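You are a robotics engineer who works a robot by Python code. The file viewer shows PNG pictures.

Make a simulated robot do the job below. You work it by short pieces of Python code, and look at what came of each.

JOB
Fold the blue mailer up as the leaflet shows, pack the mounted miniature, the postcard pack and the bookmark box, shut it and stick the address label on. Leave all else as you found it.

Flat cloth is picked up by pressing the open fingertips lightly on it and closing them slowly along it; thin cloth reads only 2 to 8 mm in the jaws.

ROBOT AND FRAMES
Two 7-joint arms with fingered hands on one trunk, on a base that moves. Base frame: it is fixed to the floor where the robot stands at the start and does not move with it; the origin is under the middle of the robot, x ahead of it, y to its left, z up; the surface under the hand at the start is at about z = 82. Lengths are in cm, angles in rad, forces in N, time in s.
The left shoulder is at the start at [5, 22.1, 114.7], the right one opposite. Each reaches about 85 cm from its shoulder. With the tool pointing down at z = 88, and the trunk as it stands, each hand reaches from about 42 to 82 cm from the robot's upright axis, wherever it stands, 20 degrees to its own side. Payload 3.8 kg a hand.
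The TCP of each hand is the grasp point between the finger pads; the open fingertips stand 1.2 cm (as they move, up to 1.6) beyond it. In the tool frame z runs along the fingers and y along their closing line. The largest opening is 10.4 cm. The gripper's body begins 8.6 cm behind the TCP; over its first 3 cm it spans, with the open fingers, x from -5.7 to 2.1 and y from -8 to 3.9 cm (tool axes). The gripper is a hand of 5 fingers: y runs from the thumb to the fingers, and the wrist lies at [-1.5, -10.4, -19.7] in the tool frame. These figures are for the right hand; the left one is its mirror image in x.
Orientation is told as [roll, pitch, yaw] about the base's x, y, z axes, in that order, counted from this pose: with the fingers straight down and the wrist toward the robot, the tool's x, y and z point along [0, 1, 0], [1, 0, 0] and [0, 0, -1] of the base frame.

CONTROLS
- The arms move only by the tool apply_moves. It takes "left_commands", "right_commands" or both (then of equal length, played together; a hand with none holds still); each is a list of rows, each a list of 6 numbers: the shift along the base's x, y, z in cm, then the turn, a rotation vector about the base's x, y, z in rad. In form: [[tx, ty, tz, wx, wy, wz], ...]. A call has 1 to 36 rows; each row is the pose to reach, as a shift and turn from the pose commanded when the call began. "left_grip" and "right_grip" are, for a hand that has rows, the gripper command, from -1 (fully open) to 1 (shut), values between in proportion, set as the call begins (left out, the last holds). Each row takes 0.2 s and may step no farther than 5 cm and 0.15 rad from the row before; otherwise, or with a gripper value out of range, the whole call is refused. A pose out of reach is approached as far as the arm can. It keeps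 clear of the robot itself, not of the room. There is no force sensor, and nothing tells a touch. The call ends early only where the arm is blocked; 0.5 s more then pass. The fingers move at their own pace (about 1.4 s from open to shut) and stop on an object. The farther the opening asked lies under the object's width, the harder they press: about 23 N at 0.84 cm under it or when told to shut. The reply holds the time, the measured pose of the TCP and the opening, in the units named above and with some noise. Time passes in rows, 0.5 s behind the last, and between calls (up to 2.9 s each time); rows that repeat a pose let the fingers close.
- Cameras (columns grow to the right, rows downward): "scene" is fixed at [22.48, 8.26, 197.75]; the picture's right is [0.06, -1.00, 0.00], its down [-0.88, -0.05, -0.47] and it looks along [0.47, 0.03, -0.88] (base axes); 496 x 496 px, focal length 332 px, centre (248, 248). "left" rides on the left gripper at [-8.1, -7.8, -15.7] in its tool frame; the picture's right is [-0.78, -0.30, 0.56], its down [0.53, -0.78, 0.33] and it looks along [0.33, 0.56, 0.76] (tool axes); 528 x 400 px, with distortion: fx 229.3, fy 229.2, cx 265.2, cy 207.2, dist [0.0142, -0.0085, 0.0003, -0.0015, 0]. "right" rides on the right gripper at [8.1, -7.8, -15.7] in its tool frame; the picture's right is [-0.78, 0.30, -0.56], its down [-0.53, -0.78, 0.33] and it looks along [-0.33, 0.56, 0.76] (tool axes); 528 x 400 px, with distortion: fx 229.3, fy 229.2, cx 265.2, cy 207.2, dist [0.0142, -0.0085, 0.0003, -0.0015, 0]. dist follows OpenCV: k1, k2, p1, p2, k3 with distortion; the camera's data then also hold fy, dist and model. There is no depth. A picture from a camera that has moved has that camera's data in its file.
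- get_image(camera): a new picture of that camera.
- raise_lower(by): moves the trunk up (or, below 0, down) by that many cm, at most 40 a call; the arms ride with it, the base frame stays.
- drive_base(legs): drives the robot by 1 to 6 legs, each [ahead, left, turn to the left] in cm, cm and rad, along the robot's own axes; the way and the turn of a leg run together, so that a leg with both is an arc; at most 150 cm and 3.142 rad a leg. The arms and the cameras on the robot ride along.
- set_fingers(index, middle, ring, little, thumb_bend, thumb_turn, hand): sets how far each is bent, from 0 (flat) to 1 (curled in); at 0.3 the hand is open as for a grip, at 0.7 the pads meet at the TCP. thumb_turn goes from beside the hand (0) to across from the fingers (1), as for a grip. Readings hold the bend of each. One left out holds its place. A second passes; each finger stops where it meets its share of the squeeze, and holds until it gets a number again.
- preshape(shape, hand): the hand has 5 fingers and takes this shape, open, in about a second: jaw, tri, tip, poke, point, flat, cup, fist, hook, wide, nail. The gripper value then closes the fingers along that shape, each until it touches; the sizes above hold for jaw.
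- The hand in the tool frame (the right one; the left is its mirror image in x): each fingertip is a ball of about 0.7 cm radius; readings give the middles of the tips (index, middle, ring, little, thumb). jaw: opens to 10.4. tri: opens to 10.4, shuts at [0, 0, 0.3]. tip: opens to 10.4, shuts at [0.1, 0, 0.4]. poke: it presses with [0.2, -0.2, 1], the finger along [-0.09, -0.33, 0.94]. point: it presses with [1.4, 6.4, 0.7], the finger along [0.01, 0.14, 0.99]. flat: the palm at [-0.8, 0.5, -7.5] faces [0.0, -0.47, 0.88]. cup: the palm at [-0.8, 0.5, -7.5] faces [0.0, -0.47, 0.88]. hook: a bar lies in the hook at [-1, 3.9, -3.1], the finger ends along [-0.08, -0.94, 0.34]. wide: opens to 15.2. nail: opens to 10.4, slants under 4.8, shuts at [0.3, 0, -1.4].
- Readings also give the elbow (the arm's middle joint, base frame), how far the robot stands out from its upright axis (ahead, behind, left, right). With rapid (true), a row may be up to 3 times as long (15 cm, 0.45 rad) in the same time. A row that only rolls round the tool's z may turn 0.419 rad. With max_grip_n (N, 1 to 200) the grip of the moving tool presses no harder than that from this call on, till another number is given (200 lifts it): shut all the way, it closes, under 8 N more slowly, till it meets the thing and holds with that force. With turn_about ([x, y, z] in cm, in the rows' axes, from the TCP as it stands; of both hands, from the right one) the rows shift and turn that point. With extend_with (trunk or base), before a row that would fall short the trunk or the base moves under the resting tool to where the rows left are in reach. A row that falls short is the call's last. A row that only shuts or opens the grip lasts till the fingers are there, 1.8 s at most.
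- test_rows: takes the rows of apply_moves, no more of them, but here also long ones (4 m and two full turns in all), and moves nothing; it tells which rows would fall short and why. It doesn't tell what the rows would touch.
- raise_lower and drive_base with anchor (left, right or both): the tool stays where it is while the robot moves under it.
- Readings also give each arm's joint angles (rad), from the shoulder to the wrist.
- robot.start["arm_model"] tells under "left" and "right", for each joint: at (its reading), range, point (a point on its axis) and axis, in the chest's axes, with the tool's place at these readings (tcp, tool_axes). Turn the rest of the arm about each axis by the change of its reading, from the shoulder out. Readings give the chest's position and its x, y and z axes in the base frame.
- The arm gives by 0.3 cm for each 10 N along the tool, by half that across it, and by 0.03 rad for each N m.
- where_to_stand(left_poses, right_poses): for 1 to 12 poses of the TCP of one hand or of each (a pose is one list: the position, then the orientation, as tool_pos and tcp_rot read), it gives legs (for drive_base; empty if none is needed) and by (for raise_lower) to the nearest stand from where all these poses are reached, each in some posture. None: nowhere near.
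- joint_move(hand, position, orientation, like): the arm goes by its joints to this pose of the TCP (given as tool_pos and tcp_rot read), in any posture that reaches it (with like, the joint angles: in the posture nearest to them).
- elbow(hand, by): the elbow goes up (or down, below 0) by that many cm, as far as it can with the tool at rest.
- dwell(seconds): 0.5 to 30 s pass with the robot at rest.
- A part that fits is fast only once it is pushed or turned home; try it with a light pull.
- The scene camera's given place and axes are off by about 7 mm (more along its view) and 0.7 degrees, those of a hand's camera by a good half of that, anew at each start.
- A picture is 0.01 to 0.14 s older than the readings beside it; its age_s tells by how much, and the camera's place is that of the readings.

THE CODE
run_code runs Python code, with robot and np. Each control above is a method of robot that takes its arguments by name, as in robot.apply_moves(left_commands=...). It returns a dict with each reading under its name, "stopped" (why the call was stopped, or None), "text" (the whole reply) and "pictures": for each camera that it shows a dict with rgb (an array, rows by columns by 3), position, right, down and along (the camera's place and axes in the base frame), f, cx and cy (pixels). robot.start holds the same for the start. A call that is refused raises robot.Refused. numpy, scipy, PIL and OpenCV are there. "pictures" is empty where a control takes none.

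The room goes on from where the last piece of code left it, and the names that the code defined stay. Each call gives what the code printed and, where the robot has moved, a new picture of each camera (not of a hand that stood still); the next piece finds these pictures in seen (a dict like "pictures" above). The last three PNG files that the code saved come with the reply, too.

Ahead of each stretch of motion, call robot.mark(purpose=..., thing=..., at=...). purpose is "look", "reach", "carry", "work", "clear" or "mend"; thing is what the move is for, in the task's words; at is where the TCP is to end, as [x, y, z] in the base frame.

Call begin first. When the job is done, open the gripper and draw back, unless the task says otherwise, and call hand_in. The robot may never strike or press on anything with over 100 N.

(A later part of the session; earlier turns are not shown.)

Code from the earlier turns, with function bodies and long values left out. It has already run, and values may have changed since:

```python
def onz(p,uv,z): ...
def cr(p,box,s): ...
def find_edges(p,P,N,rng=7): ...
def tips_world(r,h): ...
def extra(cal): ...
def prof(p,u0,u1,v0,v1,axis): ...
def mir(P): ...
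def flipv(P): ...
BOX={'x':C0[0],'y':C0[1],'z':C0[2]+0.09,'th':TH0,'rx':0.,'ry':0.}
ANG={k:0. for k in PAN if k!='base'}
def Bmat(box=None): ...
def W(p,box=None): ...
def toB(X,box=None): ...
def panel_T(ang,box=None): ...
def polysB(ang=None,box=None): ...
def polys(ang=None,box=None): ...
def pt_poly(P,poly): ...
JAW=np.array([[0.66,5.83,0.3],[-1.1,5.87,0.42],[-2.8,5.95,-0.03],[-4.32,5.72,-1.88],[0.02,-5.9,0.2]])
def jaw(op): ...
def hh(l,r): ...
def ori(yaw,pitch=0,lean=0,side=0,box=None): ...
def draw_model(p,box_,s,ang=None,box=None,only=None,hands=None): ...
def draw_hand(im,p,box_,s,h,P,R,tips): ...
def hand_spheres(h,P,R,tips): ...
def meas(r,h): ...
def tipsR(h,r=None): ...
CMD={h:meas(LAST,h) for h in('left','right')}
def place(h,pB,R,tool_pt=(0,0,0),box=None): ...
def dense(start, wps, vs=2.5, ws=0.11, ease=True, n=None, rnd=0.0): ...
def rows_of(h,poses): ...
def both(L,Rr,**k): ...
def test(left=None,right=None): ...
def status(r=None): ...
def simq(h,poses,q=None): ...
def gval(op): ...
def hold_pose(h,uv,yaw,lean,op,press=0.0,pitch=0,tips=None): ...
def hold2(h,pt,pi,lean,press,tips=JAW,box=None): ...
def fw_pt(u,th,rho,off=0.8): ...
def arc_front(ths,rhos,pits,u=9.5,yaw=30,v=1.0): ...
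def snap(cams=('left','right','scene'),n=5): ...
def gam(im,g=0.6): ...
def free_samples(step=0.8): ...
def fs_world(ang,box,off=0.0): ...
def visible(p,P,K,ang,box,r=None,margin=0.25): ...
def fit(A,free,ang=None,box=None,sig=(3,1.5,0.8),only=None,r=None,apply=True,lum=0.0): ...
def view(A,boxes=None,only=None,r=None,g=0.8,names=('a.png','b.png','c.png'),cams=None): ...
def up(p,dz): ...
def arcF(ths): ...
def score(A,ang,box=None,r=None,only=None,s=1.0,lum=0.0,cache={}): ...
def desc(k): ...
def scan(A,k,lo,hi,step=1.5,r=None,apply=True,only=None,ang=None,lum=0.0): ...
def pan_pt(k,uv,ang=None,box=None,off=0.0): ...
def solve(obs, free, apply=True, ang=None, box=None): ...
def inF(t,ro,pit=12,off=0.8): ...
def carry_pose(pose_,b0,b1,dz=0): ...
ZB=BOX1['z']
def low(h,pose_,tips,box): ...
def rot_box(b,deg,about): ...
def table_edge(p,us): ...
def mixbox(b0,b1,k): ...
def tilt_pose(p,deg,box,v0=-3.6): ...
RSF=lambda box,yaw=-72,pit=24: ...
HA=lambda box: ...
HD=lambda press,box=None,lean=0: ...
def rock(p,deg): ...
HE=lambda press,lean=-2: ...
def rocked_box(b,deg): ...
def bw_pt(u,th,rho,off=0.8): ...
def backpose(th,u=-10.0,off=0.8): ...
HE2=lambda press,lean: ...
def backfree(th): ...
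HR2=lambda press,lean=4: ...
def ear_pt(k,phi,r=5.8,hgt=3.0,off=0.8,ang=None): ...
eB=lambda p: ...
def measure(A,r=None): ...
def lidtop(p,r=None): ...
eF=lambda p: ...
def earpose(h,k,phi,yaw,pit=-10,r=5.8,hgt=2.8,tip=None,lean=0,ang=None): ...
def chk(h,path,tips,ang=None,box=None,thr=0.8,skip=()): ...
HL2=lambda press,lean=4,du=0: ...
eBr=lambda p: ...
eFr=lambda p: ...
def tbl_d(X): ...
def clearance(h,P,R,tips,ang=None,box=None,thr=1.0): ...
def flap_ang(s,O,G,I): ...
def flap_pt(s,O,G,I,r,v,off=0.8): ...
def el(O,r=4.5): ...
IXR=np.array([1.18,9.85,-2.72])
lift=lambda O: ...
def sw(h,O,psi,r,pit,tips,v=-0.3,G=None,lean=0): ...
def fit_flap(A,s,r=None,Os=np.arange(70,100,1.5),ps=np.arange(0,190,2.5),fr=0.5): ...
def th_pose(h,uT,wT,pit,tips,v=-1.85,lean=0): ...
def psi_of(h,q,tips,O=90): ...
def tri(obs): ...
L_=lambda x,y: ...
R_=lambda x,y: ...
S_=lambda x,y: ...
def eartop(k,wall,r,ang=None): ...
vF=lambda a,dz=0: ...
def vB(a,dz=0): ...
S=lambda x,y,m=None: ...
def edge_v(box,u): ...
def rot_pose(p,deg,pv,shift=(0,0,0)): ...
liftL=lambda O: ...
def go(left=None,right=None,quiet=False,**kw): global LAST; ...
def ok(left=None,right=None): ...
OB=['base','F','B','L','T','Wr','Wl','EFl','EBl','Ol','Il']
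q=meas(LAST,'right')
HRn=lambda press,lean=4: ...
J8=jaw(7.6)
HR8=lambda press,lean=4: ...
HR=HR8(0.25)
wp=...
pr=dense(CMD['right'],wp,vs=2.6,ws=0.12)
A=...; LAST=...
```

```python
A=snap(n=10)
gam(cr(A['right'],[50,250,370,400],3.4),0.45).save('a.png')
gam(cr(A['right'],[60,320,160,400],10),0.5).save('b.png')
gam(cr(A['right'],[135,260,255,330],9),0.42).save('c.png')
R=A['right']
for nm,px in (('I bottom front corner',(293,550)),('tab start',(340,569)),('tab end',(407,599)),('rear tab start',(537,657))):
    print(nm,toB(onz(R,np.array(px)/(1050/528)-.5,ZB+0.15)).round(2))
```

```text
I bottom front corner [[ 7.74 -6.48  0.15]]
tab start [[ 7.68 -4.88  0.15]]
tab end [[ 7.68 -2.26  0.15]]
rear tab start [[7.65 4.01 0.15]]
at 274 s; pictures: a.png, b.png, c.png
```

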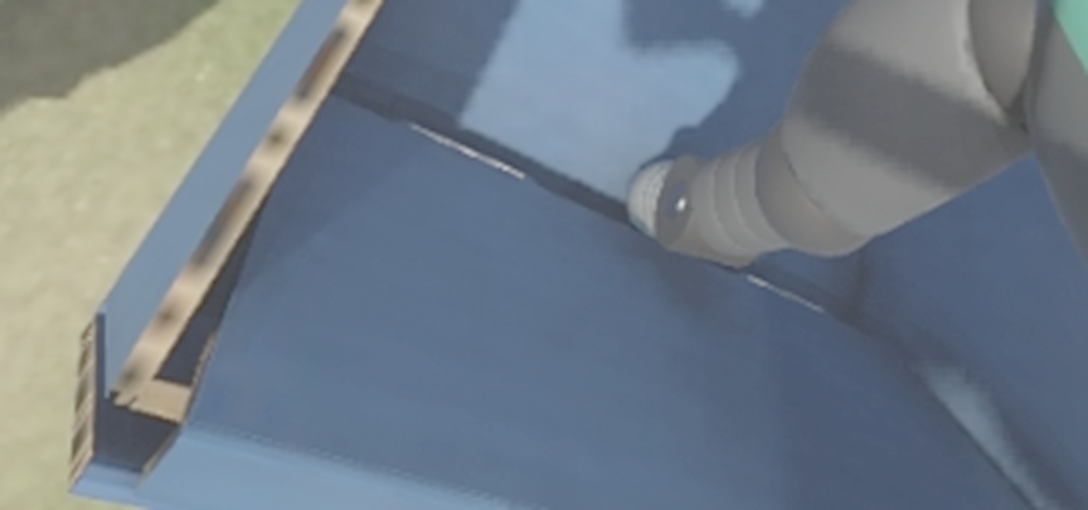

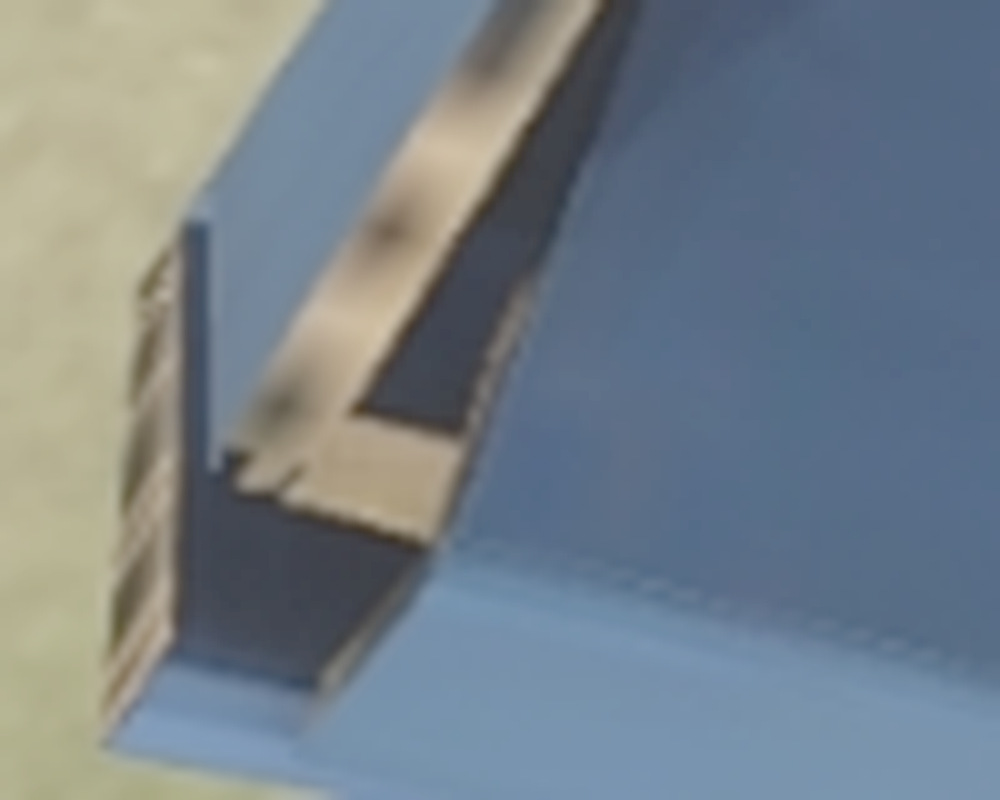

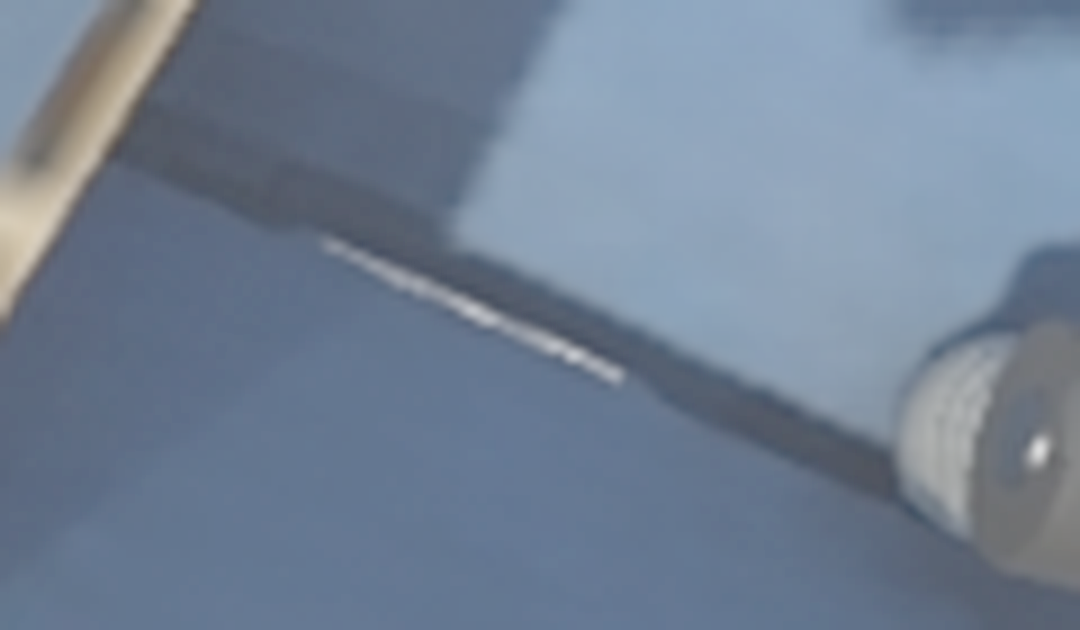

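```python
ANG.update(Or=87,Gr=75,Ir=82,EFl=82,EBl=80)
IXL=np.array([1.15,9.65,-2.45]); STL=tipsR('left').copy(); STL[0]=IXL
liftL=lambda O:place('left',flap_pt('l',*el(O),np.interp(O,[0,40,70],[4.5,4.5,5.3]),np.interp(O,[0,35,70],[-5.8,-5.8,-3.2])),ori(-np.interp(O,[0,35,70],[60,62,82]),np.interp(O,[0,20,45,70],[44,48,42,35])),IXL)
APL=[place('left',(-26.0,-10.0,-1.9),ori(-63,43),IXL),place('left',(-24.9,-5.8,-1.9),ori(-60,44),IXL)]
pa=dense(CMD['left'],APL,vs=3,ws=0.12); pl=dense(pa[-1],[liftL(O) for O in (0,10,20,30,40,50,60,70)],vs=2.2)
print(chk('left',dense(CMD['left'],APL,vs=0.5),STL,thr=1.5))
for O in (0,10,20,30,40,50,60,70): print(O,clearance('left',*liftL(O),STL,flap_ang('l',*el(O)),thr=1.5))
print('jaw at end',clearance('left',*liftL(70),JAW,flap_ang('l',*el(70)),thr=1.5),toB(liftL(70)[0]+(JAW*[-1,1,1])@liftL(70)[1].T).round(1))
print(ok(pa+pl,None))
```

```text
{('Il', 'index'): (1.12, 19), ('tbl', 'little'): (0.73, 23)}
0 {('Il', 'index'): 0.02, ('tbl', 'little'): 0.73}
10 {('Il', 'index'): 0.02, ('tbl', 'ring'): 1.4, ('tbl', 'little'): 0.58}
20 {('Il', 'index'): 0.02, ('tbl', 'ring'): 1.27, ('tbl', 'little'): 0.73}
30 {('Il', 'index'): 0.02}
40 {('Il', 'index'): 0.02}
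50 {('Il', 'index'): 0.02}
60 {('Il', 'index'): 0.02}
70 {('Il', 'index'): 0.02}
jaw at end {('Gl', 'index'): 1.36, ('Gl', 'middle'): 1.46, ('Il', 'index'): 1.23, ('Il', 'middle'): 1.37} [[-16.7  -2.9   8.8]
 [-16.8  -1.2   8.7]
 [-17.2   0.5   9.1]
 [-18.7   1.8  10.5]
 [-26.3  -3.6   2.1]]
True
at 274 s; pictures: scene
```

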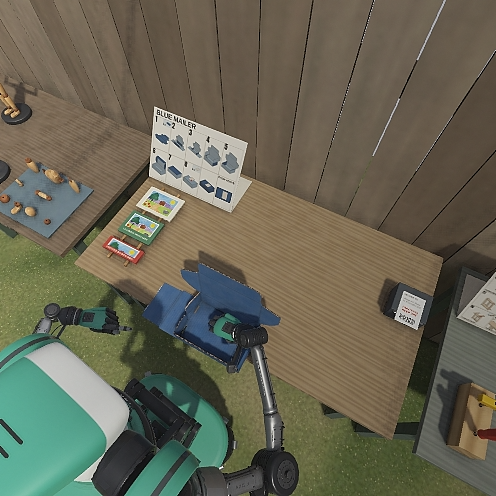

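```python
liftL=lambda O:place('left',flap_pt('l',*el(O),np.interp(O,[0,40,70],[4.5,4.5,5.3]),np.interp(O,[0,35,70],[-6.1,-6.0,-3.0])),ori(-np.interp(O,[0,30,70],[56,58,84]),np.interp(O,[0,20,45,72],[44,48,42,35])),IXL)
APL=[place('left',(-26.0,-10.0,-1.9),ori(-61,43),IXL),place('left',(-24.9,-6.1,-1.9),ori(-56,44),IXL)]
pa=dense(CMD['left'],APL,vs=3,ws=0.12); pl=dense(pa[-1],[liftL(O) for O in (0,10,20,30,40,50,60,72)],vs=2.2)
print(chk('left',pa+pl,STL,thr=1.5,skip=('Il','Ol','Gl')))
if ok(pa+pl,None):
    robot.mark(purpose='reach',thing='left side flap of the mailer, from below',at=[float(x) for x in pa[-1][0]])
    r=go(pa,None,quiet=True)
    e=np.linalg.norm(meas(r,'left')[0]-pa[-1][0]); print(e)
    if not r.get('short') and e<0.5:
        robot.mark(purpose='work',thing='left side wall of the mailer',at=[float(x) for x in pl[-1][0]])
        go(pl,None)
        ANG.update(flap_ang('l',76,7,6))
    A=snap(n=3)
    view(A,r=LAST)
```

```text
{('tbl', 'little'): (1.37, 8)}
0.07960644548716145
left tcpB [-21.21  -2.55   5.68] err [-0.04 -0.02 -0.08] [0.002 0.    0.   ] w 4.94 fingers q [-0.075, 0.667, 0.148, 2.053, 1.854, -1.274, -1.192] elb [-49. -35.  10.]
   tipsB [[-14.71, -2.97, 12.86], [-25.15, -1.96, 9.98], [-25.86, -0.51, 10.19], [-26.16, 0.66, 10.49], [-20.01, -4.28, 9.57]]
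   tips [[-1.08, 9.38, -2.2], [1.01, -0.69, -5.73], [2.53, -1.02, -6.22], [3.72, -1.0, -6.57], [-1.84, 3.07, -2.61]] [0.0, 1.0, 0.99, 0.99, 0.99, 0.87]
right tcpB [2.57 0.54 1.44] err [-0.01 -0.07  0.61] [ 0.006 -0.004 -0.002] w 7.68 jaw q [0.815, 0.714, -0.826, 1.866, 1.415, -1.293, -0.873] elb [ 33. -26.  16.]
   tipsB [[-1.76, 0.02, 1.1], [-1.84, 1.79, 1.13], [-2.06, 3.32, 1.71], [-1.92, 4.77, 3.27], [7.25, 0.47, 1.05]]
   tips [[0.62, 4.32, 0.34], [-1.14, 4.43, 0.45], [-2.71, 4.68, -0.01], [-4.27, 4.59, -1.46], [0.01, -4.68, 0.33]] [0.42, 0.41, 0.41, 0.41, 0.4, 0.99]
t 279.2 stopped None chest [16.04, 45.85, 115.19]
at 279 s; pictures: scene, left, a.png, b.png, c.png
```

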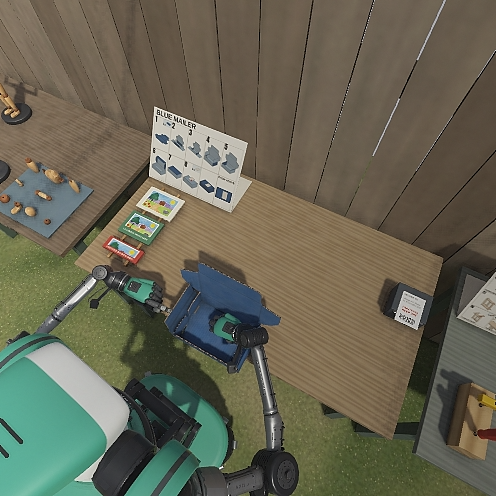

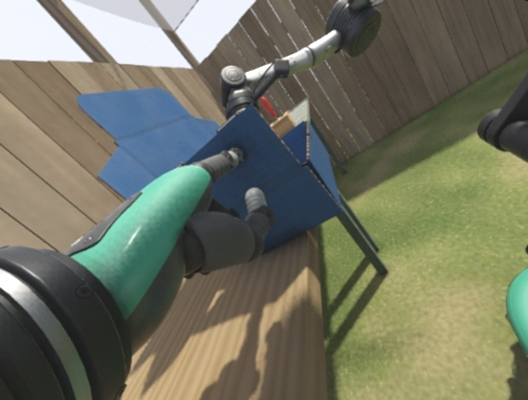

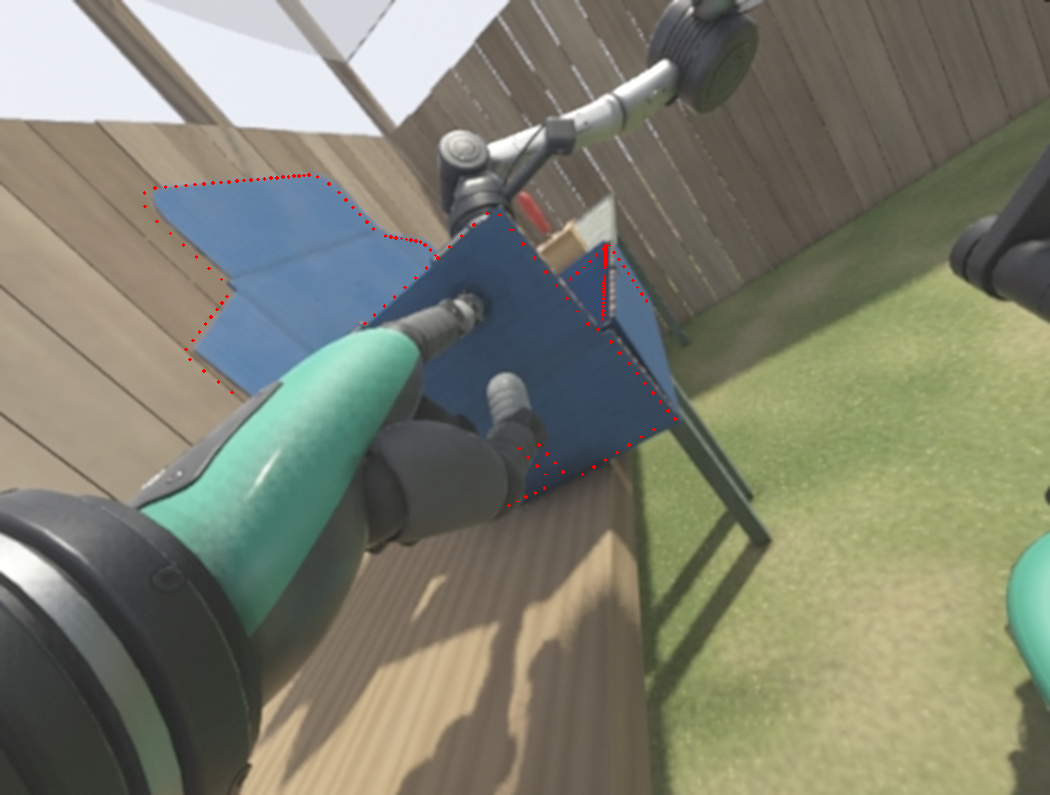

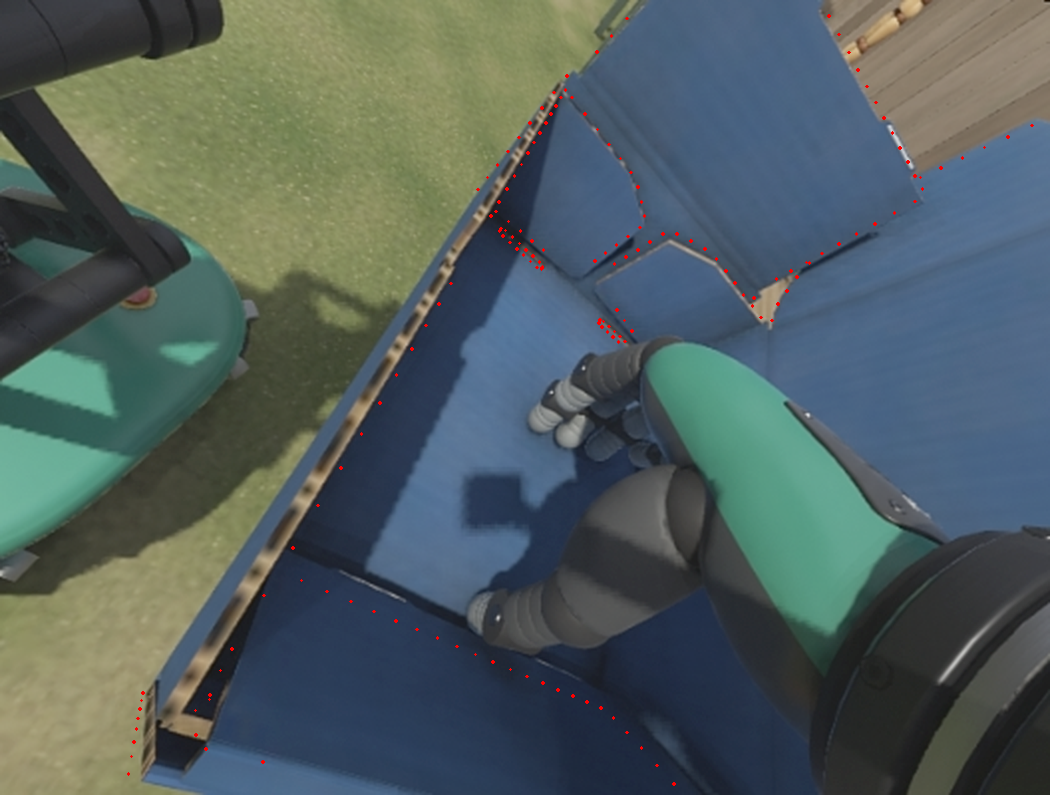

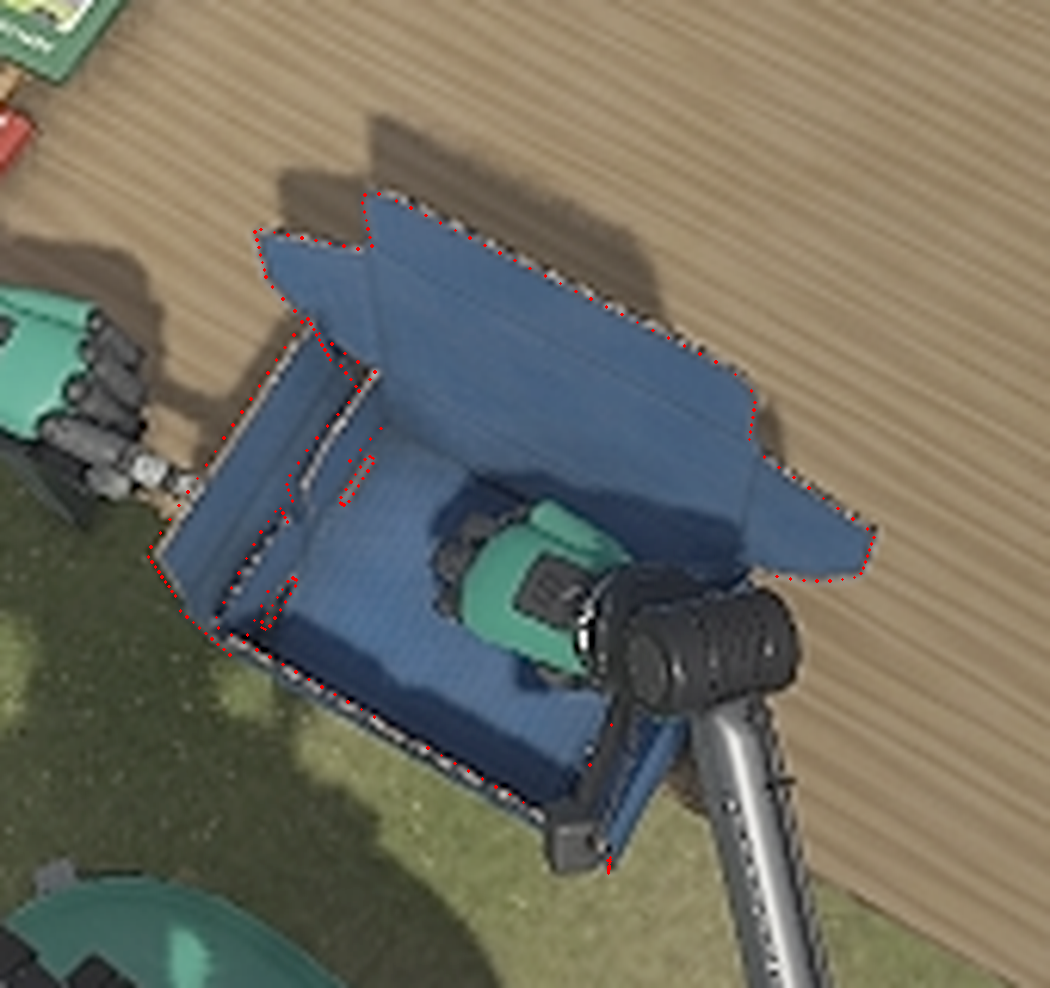

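```python
robot.mark(purpose='work',thing='left inner panel of the mailer, rolled over the ears',at=[float(x) for x in W((-10.2,-1.5,6.5))])
LAST=robot.preshape(shape='jaw',hand='left')
J46=np.array([[0.6,3.0,0.55],[-1.1,3.0,0.6],[-2.7,3.1,0.15],[-4.25,3.1,-1.3],[0,-3.05,0.4]])
RH=(*meas(LAST,'right'),tipsR('right'))
wps=[sw('left',80,12,3.6,40,J46),sw('left',89,28,4.6,44,J46)]+[th_pose('left',*a,J46,v=-1.5) for a in ((13.7,8.2,44),(13.05,7.0,38),(13.05,5.9,27),(13.05,5.4,20))]
for q in wps: print(toB(q[0]).round(1),psi_of('left',q,J46),hh((*q,J46),RH))
p1=dense(CMD['left'],[(*wps[0],0.9)]+wps[1:],vs=1.1,ws=0.07)
print(len(p1),chk('left',p1,J46,thr=1.0,skip=('Il','Ol','Gl','EFl','EBl')))
if ok(p1,None):
    go(p1,None,left_grip=gval(4.6))
    ANG.update(Ol=90,Gl=54,Il=54,EFl=90,EBl=90)
A=snap(n=3)
view(A,r=LAST,g=0.6,cams=['left','right'])
```

```text
[-16.8  -1.4  10.4] (np.float64(10.0), array([3.1, 3.1, 3.5, 4.4]), array([2.7, 2.7, 3. , 4.1])) (10.9, 'middle', 'middle')
[-13.2  -1.4  11.1] (np.float64(26.0), array([4.6, 4.6, 4.8, 5.3]), array([0.9, 0.8, 1.2, 2.6])) (8.6, 'middle', 'middle')
[-11.8  -1.5  10.6] (np.float64(43.0), array([4.7, 4.7, 4.8, 4.9]), array([0.9, 0.8, 1.3, 2.7])) (7.2, 'middle', 'middle')
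[-10.9  -1.5   9.2] (np.float64(67.0), array([4.1, 4.1, 4.1, 3.7]), array([0.9, 0.8, 1.3, 2.7])) (5.4, 'middle', 'middle')
[-10.5  -1.5   7.6] (np.float64(97.0), array([3.8, 3.9, 3.7, 2.9]), array([0.9, 0.9, 1.3, 2.5])) (3.7, 'middle', 'middle')
[-10.3  -1.5   6.8] (np.float64(111.0), array([4.1, 4.1, 3.9, 3. ]), array([0.8, 0.8, 1.2, 2.3])) (2.9, 'ring', 'middle')
20 {}
left tcpB [-10.27  -1.47   6.87] err [0.05 0.03 0.05] [ 0.006 -0.003  0.005] w 4.73 jaw q [0.4, 0.661, -0.361, 2.086, 1.48, -1.255, -0.78] elb [-47. -24.  11.]
   tipsB [[-7.29, -2.08, 7.57], [-7.27, -0.31, 7.58], [-7.41, 1.25, 7.94], [-7.57, 2.84, 9.12], [-13.06, -1.47, 5.66]]
   tips [[-0.62, 3.04, 0.36], [1.15, 3.06, 0.37], [2.71, 3.06, 0.0], [4.31, 3.32, -1.16], [0.01, -3.04, 0.17]] [0.52, 0.53, 0.52, 0.52, 0.5, 1.0]
right tcpB [2.58 0.54 1.42] err [-0.01 -0.07  0.59] [ 0.007 -0.002 -0.002] w 7.47 jaw q [0.817, 0.714, -0.826, 1.866, 1.415, -1.293, -0.873] elb [ 33. -26.  16.]
   tipsB [[-1.82, 0.02, 1.04], [-1.89, 1.77, 1.24], [-2.05, 3.33, 1.7], [-1.91, 4.77, 3.26], [7.25, 0.52, 0.98]]
   tips [[0.63, 4.38, 0.39], [-1.13, 4.49, 0.33], [-2.71, 4.68, -0.01], [-4.27, 4.59, -1.46], [-0.03, -4.68, 0.37]] [0.42, 0.41, 0.41, 0.41, 0.41, 0.99]
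t 285.1 stopped None chest [16.03, 45.82, 115.19]
at 285 s; pictures: scene, left, a.png, b.png
```

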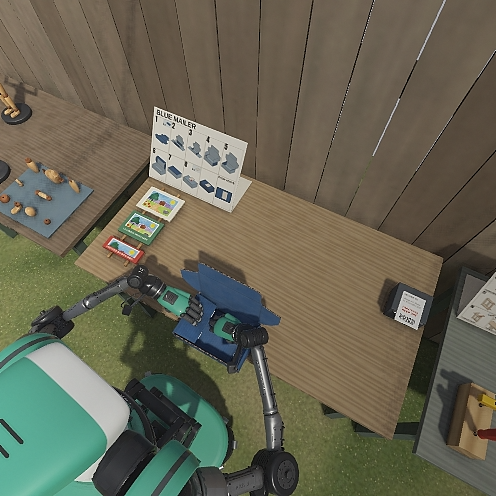

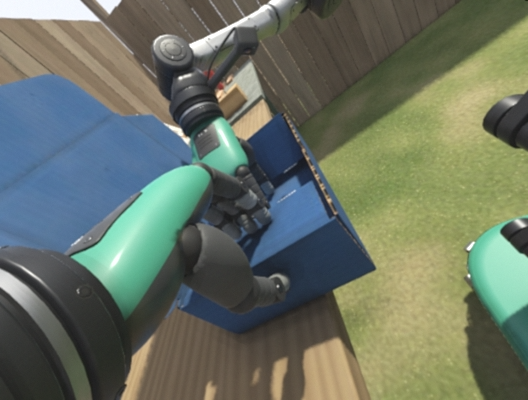

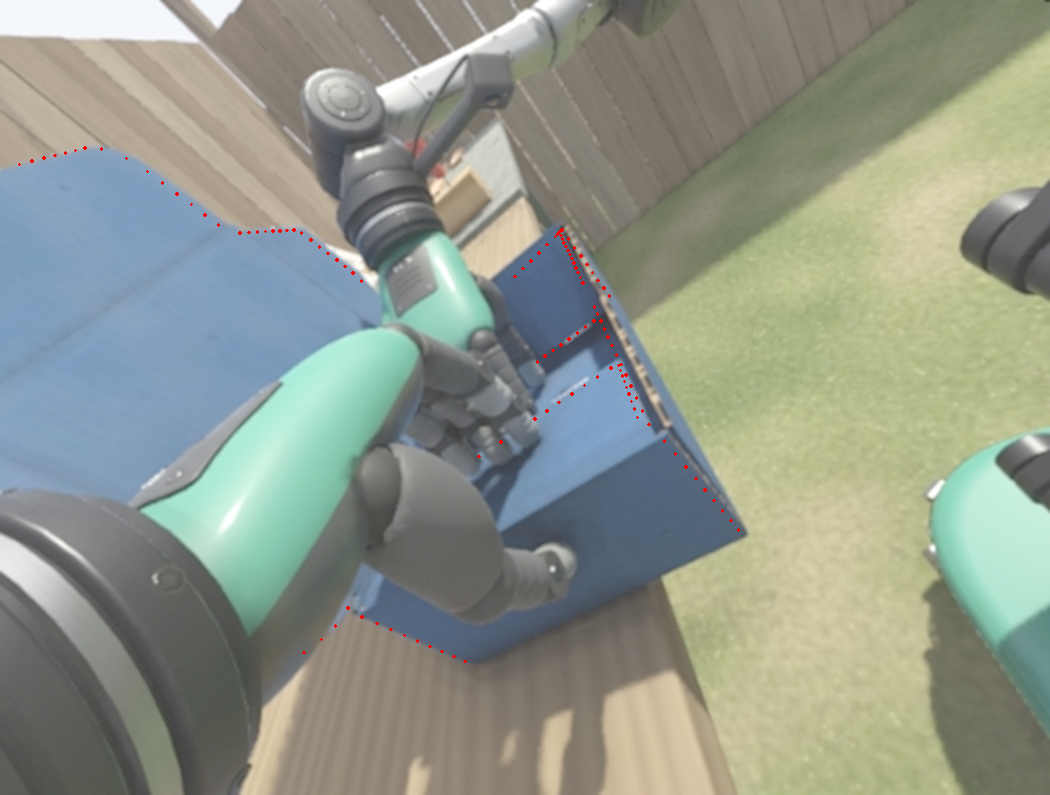

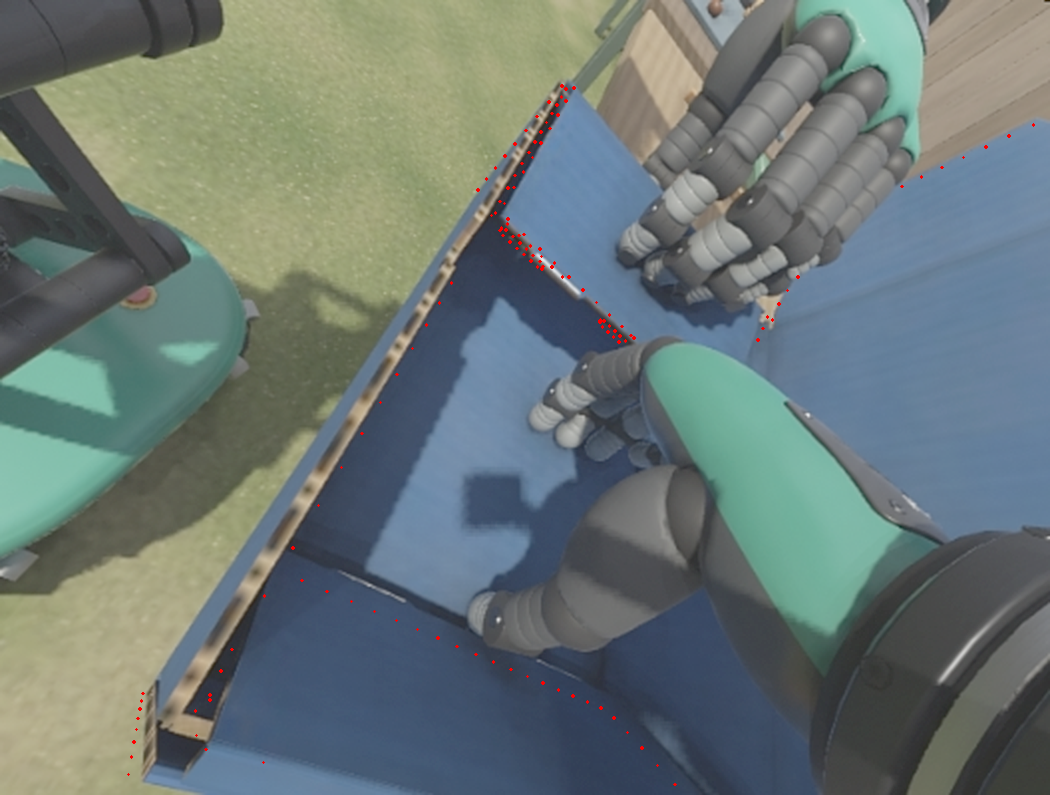

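```python
J46=tipsR('left').copy()
wps=[th_pose('left',*a,J46,v=-1.3) for a in ((13.05,4.7,13),(13.0,3.8,5),(13.1,3.1,0),(14.0,2.7,0))]
for q in wps: print(toB(q[0]).round(1),psi_of('left',q,J46),hh((*q,J46),RH))
p2=dense(CMD['left'],wps,vs=0.8,ws=0.07)
fin=place('left',(-11.68,-1.2,2.7),ori(-90,0,0))
print(clearance('left',*fin,jaw(0.9),flap_ang('l',90,90,90),thr=0.8))
robot.mark(purpose='work',thing='left inner panel of the mailer: tabs into the slots',at=[float(x) for x in fin[0]])
r=go(p2,None,quiet=True)
if not r.get('short') and np.linalg.norm(meas(r,'left')[0]-p2[-1][0])<0.45:
    go(dense(CMD['left'],[fin],n=2,ease=False)+[fin]*4,None,left_grip=1)
    ANG.update(Gl=90,Il=90)
A=snap(n=6)
view(A,r=LAST,g=0.6,cams=['left','right'])
gam(cr(A['right'],[230,30,410,190],6),0.45).save('c.png')
```

```text
[-10.1  -1.3   5.5] (np.float64(126.0), array([4.7, 4.7, 4.4, 3.7]), array([0.9, 0.9, 1.1, 2.1])) (2.2, 'ring', 'middle')
[-10.   -1.3   4.2] (np.float64(138.0), array([5.7, 5.8, 5.5, 4.7]), array([0.8, 0.8, 1. , 1.9])) (1.2, 'ring', 'middle')
[-10.1  -1.3   3.3] (np.float64(146.0), array([6.5, 6.5, 6.2, 5.4]), array([0.9, 0.9, 1.1, 1.9])) (0.4, 'ring', 'middle')
[-11.   -1.3   2.9] (np.float64(155.0), array([6.2, 6.2, 5.9, 5. ]), array([0.9, 0.9, 1.1, 1.8])) (1.0, 'ring', 'middle')
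{('EFl', 'index'): 0.4, ('EFl', 'middle'): 0.43, ('EFl', 'thumb'): 0.42, ('EBl', 'middle'): 0.54, ('EBl', 'ring'): 0.51, ('EBl', 'little'): 0.67, ('Ol', 'index'): 0.71, ('Ol', 'middle'): 0.72, ('Ol', 'thumb'): 0.11, ('Il', 'index'): 0.01, ('Il', 'middle'): 0.02, ('Il', 'ring'): 0.12, ('Il', 'little'): 0.28}
left tcpB [-11.54  -1.27   2.76] err [ 0.14 -0.07  0.06] [ 0.    -0.004  0.001] w 3.36 jaw q [0.579, 0.66, -0.583, 2.051, 1.23, -1.422, -0.606] elb [-45. -21.  12.]
   tipsB [[-8.66, -1.87, 2.32], [-8.45, -0.17, 2.47], [-8.66, 1.44, 2.74], [-8.99, 2.99, 4.01], [-12.95, -1.33, 2.5]]
   tips [[-0.6, 2.88, 0.45], [1.1, 3.09, 0.3], [2.71, 2.88, 0.03], [4.26, 2.56, -1.24], [-0.06, -1.41, 0.25]] [0.53, 0.52, 0.54, 0.57, 0.64, 1.0]
right tcpB [2.57 0.55 1.41] err [-0.02 -0.07  0.58] [ 0.006 -0.003 -0.002] w 7.42 jaw q [0.815, 0.714, -0.826, 1.866, 1.415, -1.293, -0.874] elb [ 33. -26.  16.]
   tipsB [[-1.83, 0.03, 1.03], [-1.91, 1.78, 1.22], [-2.06, 3.33, 1.68], [-1.93, 4.78, 3.24], [7.24, 0.52, 0.98]]
   tips [[0.63, 4.38, 0.39], [-1.13, 4.49, 0.33], [-2.71, 4.68, -0.01], [-4.27, 4.59, -1.46], [-0.03, -4.68, 0.37]] [0.42, 0.41, 0.41, 0.41, 0.42, 0.99]
t 288.9 stopped None chest [16.28, 45.87, 115.21]
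at 289 s; pictures: scene, left, a.png, b.png, c.png
```

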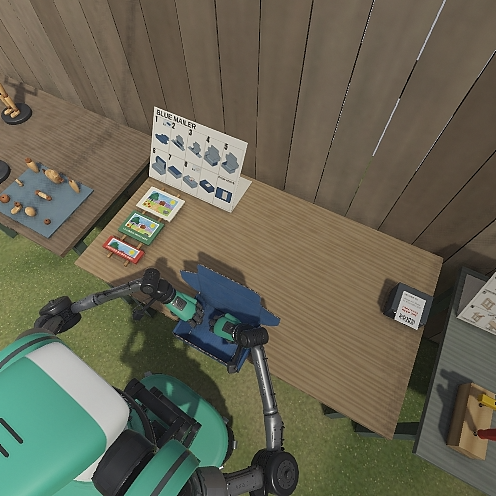

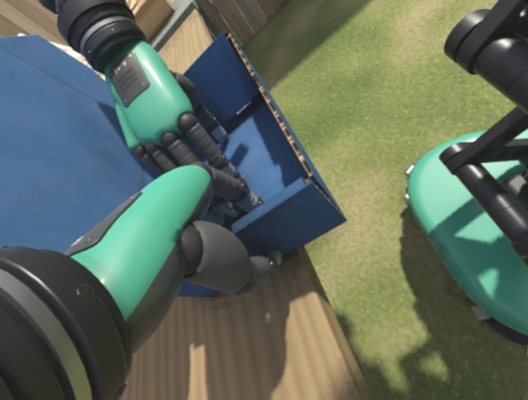

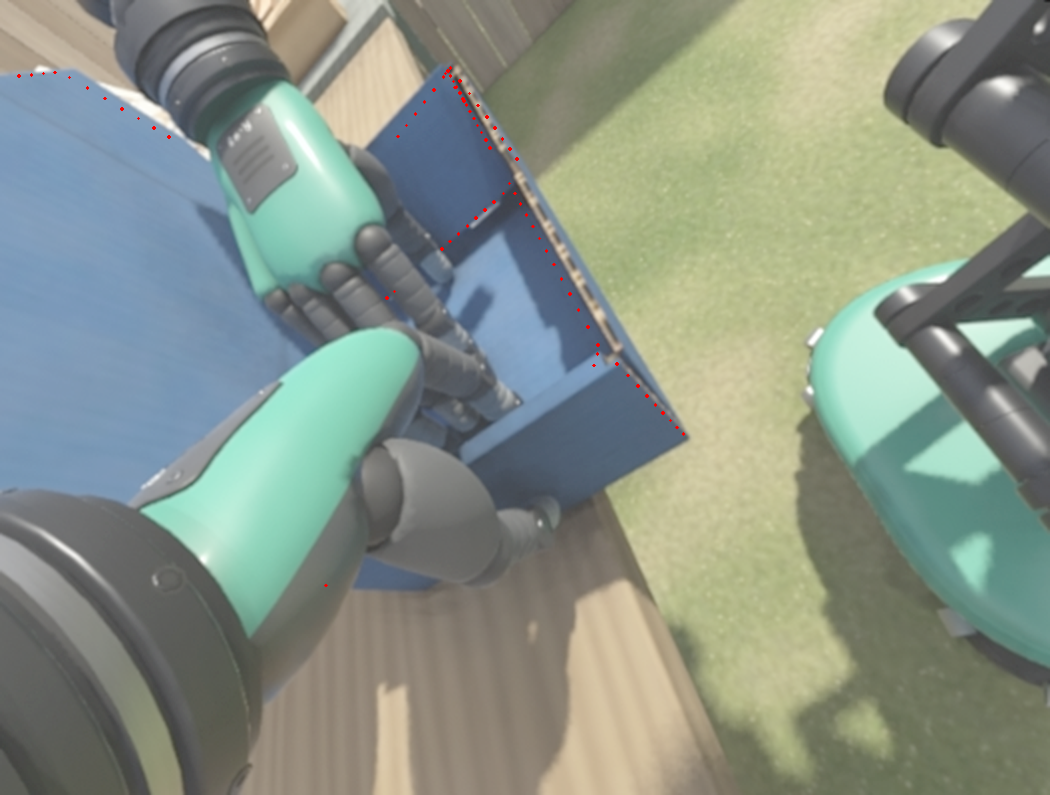

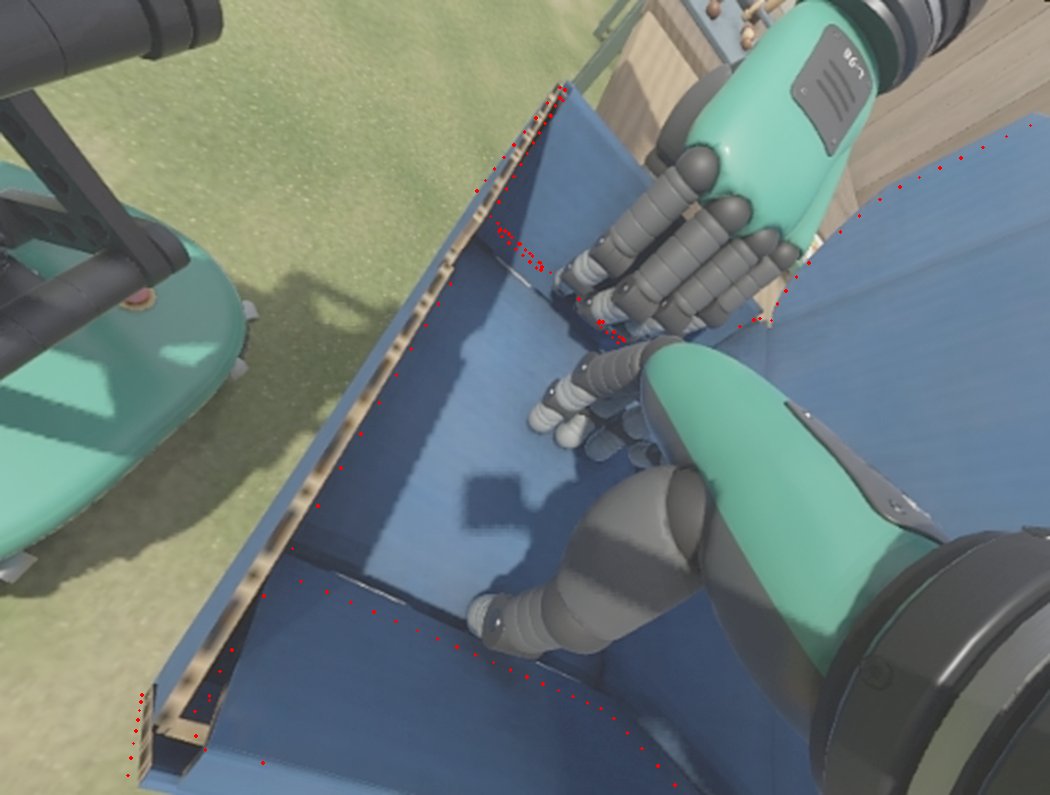

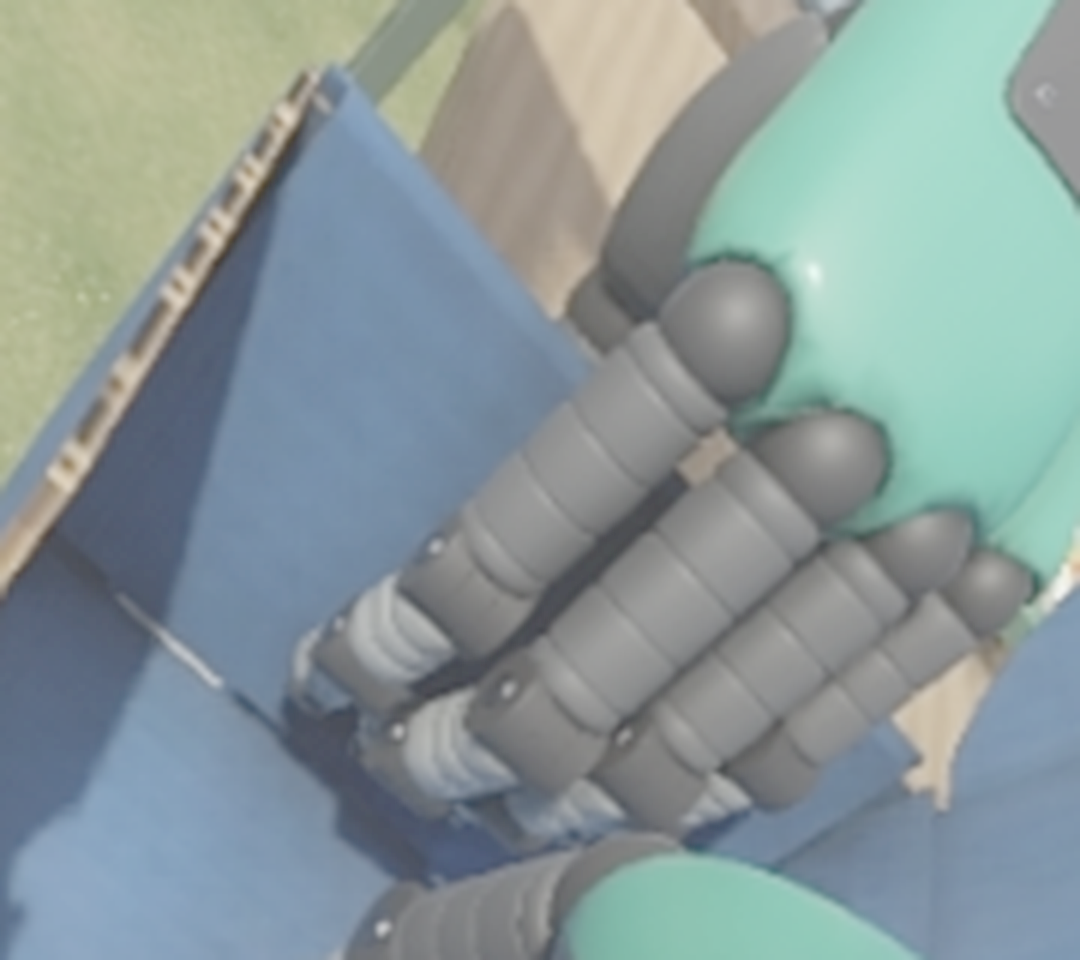

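```python
go([CMD['left']]*4,None)
A=snap(n=6)
gam(cr(A['right'],[230,30,410,190],6),0.45).save('c.png')
gam(cr(A['left'],[200,130,370,290],6),0.55).save('a.png')
```

```text
left tcpB [-11.78  -1.28   2.75] err [-0.1  -0.08  0.05] [ 0.001 -0.002  0.001] w 2.76 jaw q [0.578, 0.663, -0.581, 2.051, 1.23, -1.424, -0.607] elb [-46. -21.  12.]
   tipsB [[-9.29, -1.79, 2.49], [-9.25, -0.24, 2.47], [-9.31, 1.49, 2.69], [-9.3, 2.95, 3.95], [-12.82, -1.41, 2.52]]
   tips [[-0.51, 2.49, 0.26], [1.04, 2.53, 0.28], [2.77, 2.47, 0.06], [4.23, 2.49, -1.19], [-0.13, -1.04, 0.22]] [0.57, 0.56, 0.57, 0.59, 0.63, 1.0]
right tcpB [2.53 0.54 1.48] err [-0.06 -0.07  0.65] [ 0.006 -0.003 -0.   ] w 7.43 jaw q [0.813, 0.714, -0.824, 1.864, 1.419, -1.292, -0.876] elb [ 33. -26.  16.]
   tipsB [[-1.87, 0.03, 1.02], [-1.95, 1.76, 1.29], [-2.11, 3.31, 1.75], [-1.97, 4.76, 3.31], [7.2, 0.52, 1.05]]
   tips [[0.61, 4.38, 0.47], [-1.13, 4.49, 0.33], [-2.71, 4.68, -0.01], [-4.27, 4.59, -1.46], [-0.03, -4.68, 0.37]] [0.42, 0.41, 0.41, 0.41, 0.42, 0.99]
t 290.2 stopped None chest [16.19, 46.06, 115.08]
at 290 s; pictures: scene, c.png, a.png
```

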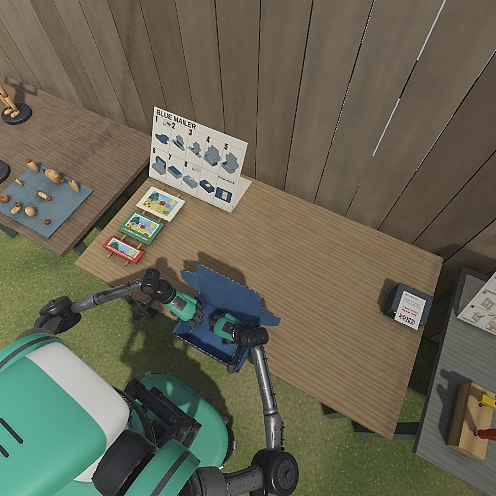

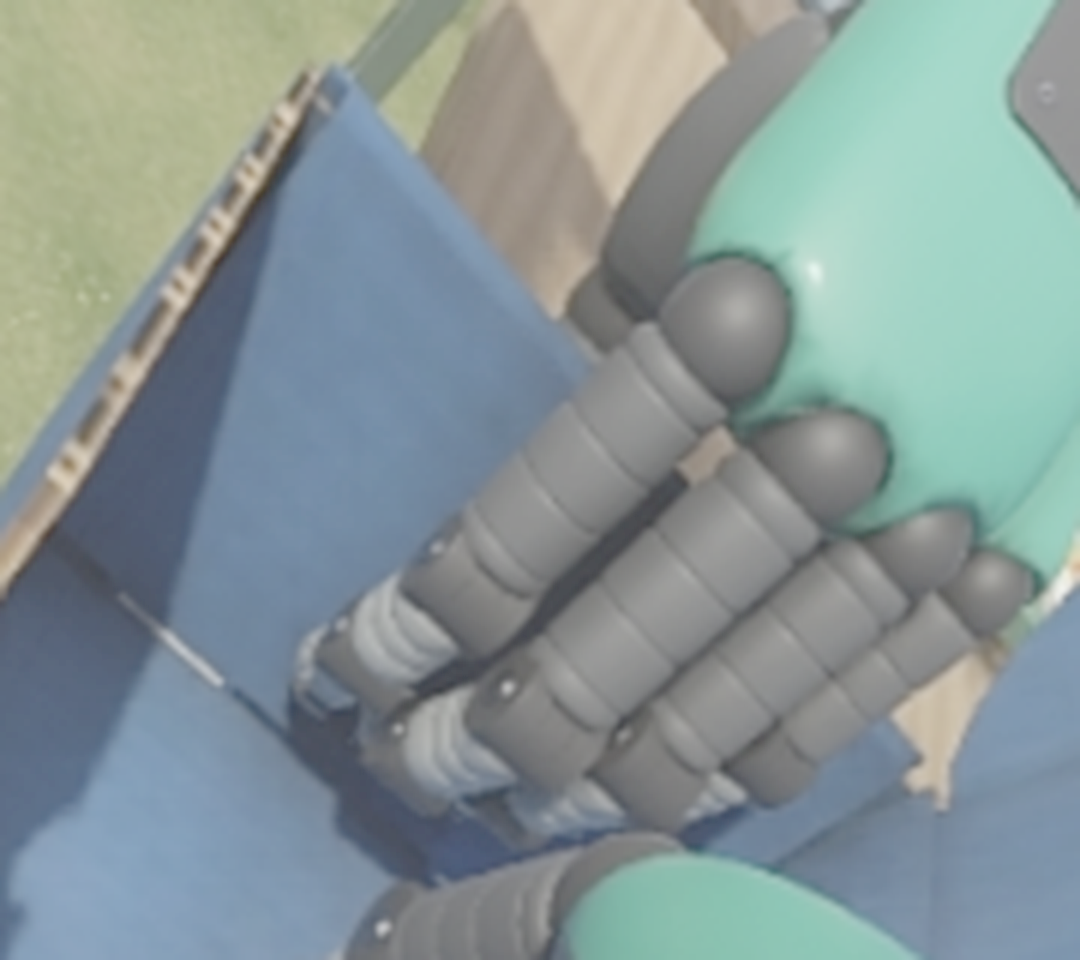

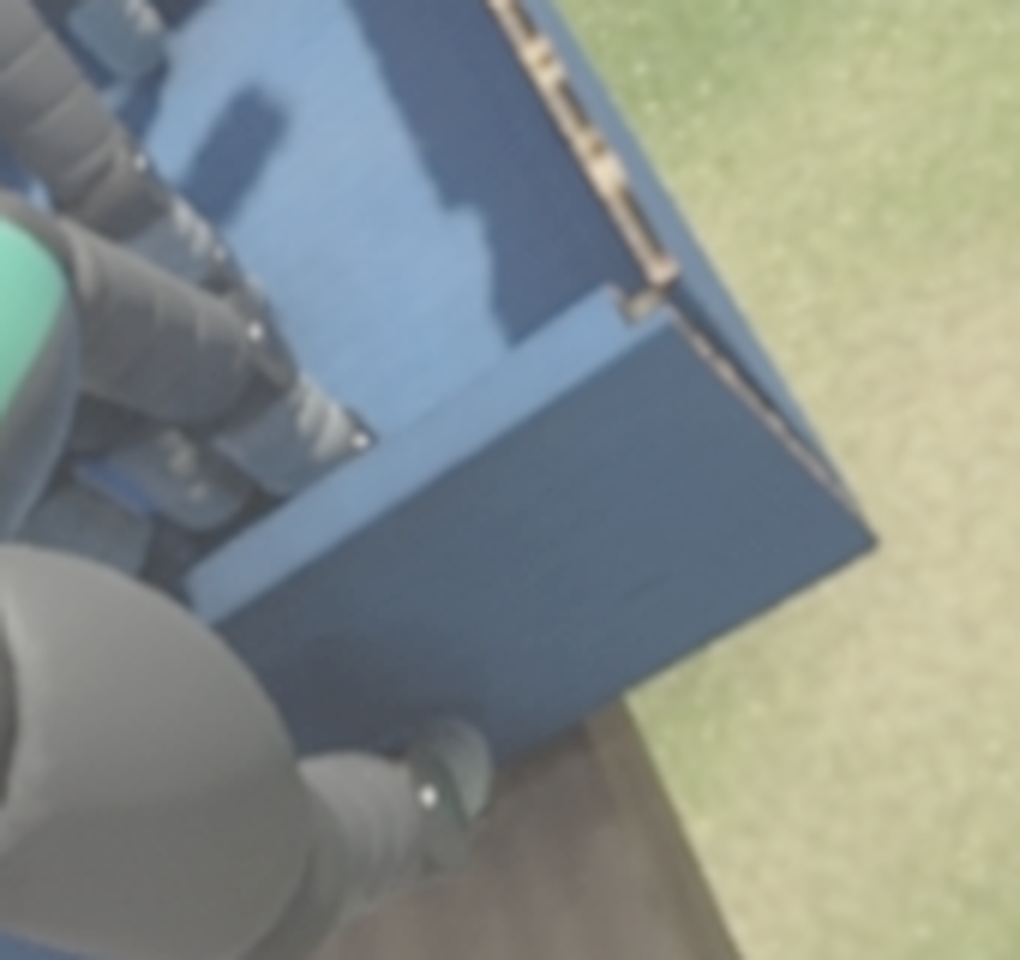

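```python
robot.mark(purpose='work',thing='left inner panel of the mailer: tabs into the slots',at=[float(x) for x in CMD['left'][0]])
LAST=robot.set_fingers(index=0.72,middle=0.72,ring=0.70,thumb_bend=0.70,hand='left')
status()
A=snap(n=6)
gam(cr(A['right'],[230,30,410,190],6),0.45).save('c.png')
gam(cr(A['left'],[200,130,370,290],6),0.55).save('a.png')
```

```text
left tcpB [-11.6   -1.32   3.11] err [ 0.08 -0.12  0.41] [ 0.003 -0.006  0.001] w 2.27 fingers q [0.581, 0.66, -0.581, 2.054, 1.23, -1.424, -0.6] elb [-45. -21.  12.]
   tipsB [[-9.32, -2.09, 2.53], [-9.32, -0.14, 2.52], [-9.37, 1.61, 2.98], [-9.12, 2.91, 4.32], [-13.02, -1.25, 2.61]]
   tips [[-0.78, 2.27, 0.59], [1.17, 2.28, 0.6], [2.92, 2.23, 0.15], [4.23, 2.49, -1.19], [0.07, -1.43, 0.49]] [0.56, 0.56, 0.58, 0.58, 0.71, 1.0]
right tcpB [2.57 0.51 1.48] err [-0.01 -0.1   0.65] [ 0.008 -0.001 -0.003] w 7.42 jaw q [0.815, 0.714, -0.826, 1.864, 1.415, -1.293, -0.874] elb [ 33. -26.  16.]
   tipsB [[-1.89, 0.03, 1.12], [-1.9, 1.75, 1.3], [-2.05, 3.3, 1.76], [-1.91, 4.74, 3.33], [7.24, 0.49, 1.04]]
   tips [[0.6, 4.44, 0.38], [-1.13, 4.49, 0.33], [-2.71, 4.68, -0.01], [-4.27, 4.59, -1.46], [-0.03, -4.68, 0.37]] [0.42, 0.41, 0.41, 0.41, 0.42, 0.99]
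t 291.3 stopped None chest [16.1, 45.93, 115.16]
at 291 s; pictures: scene, left, c.png, a.png
```

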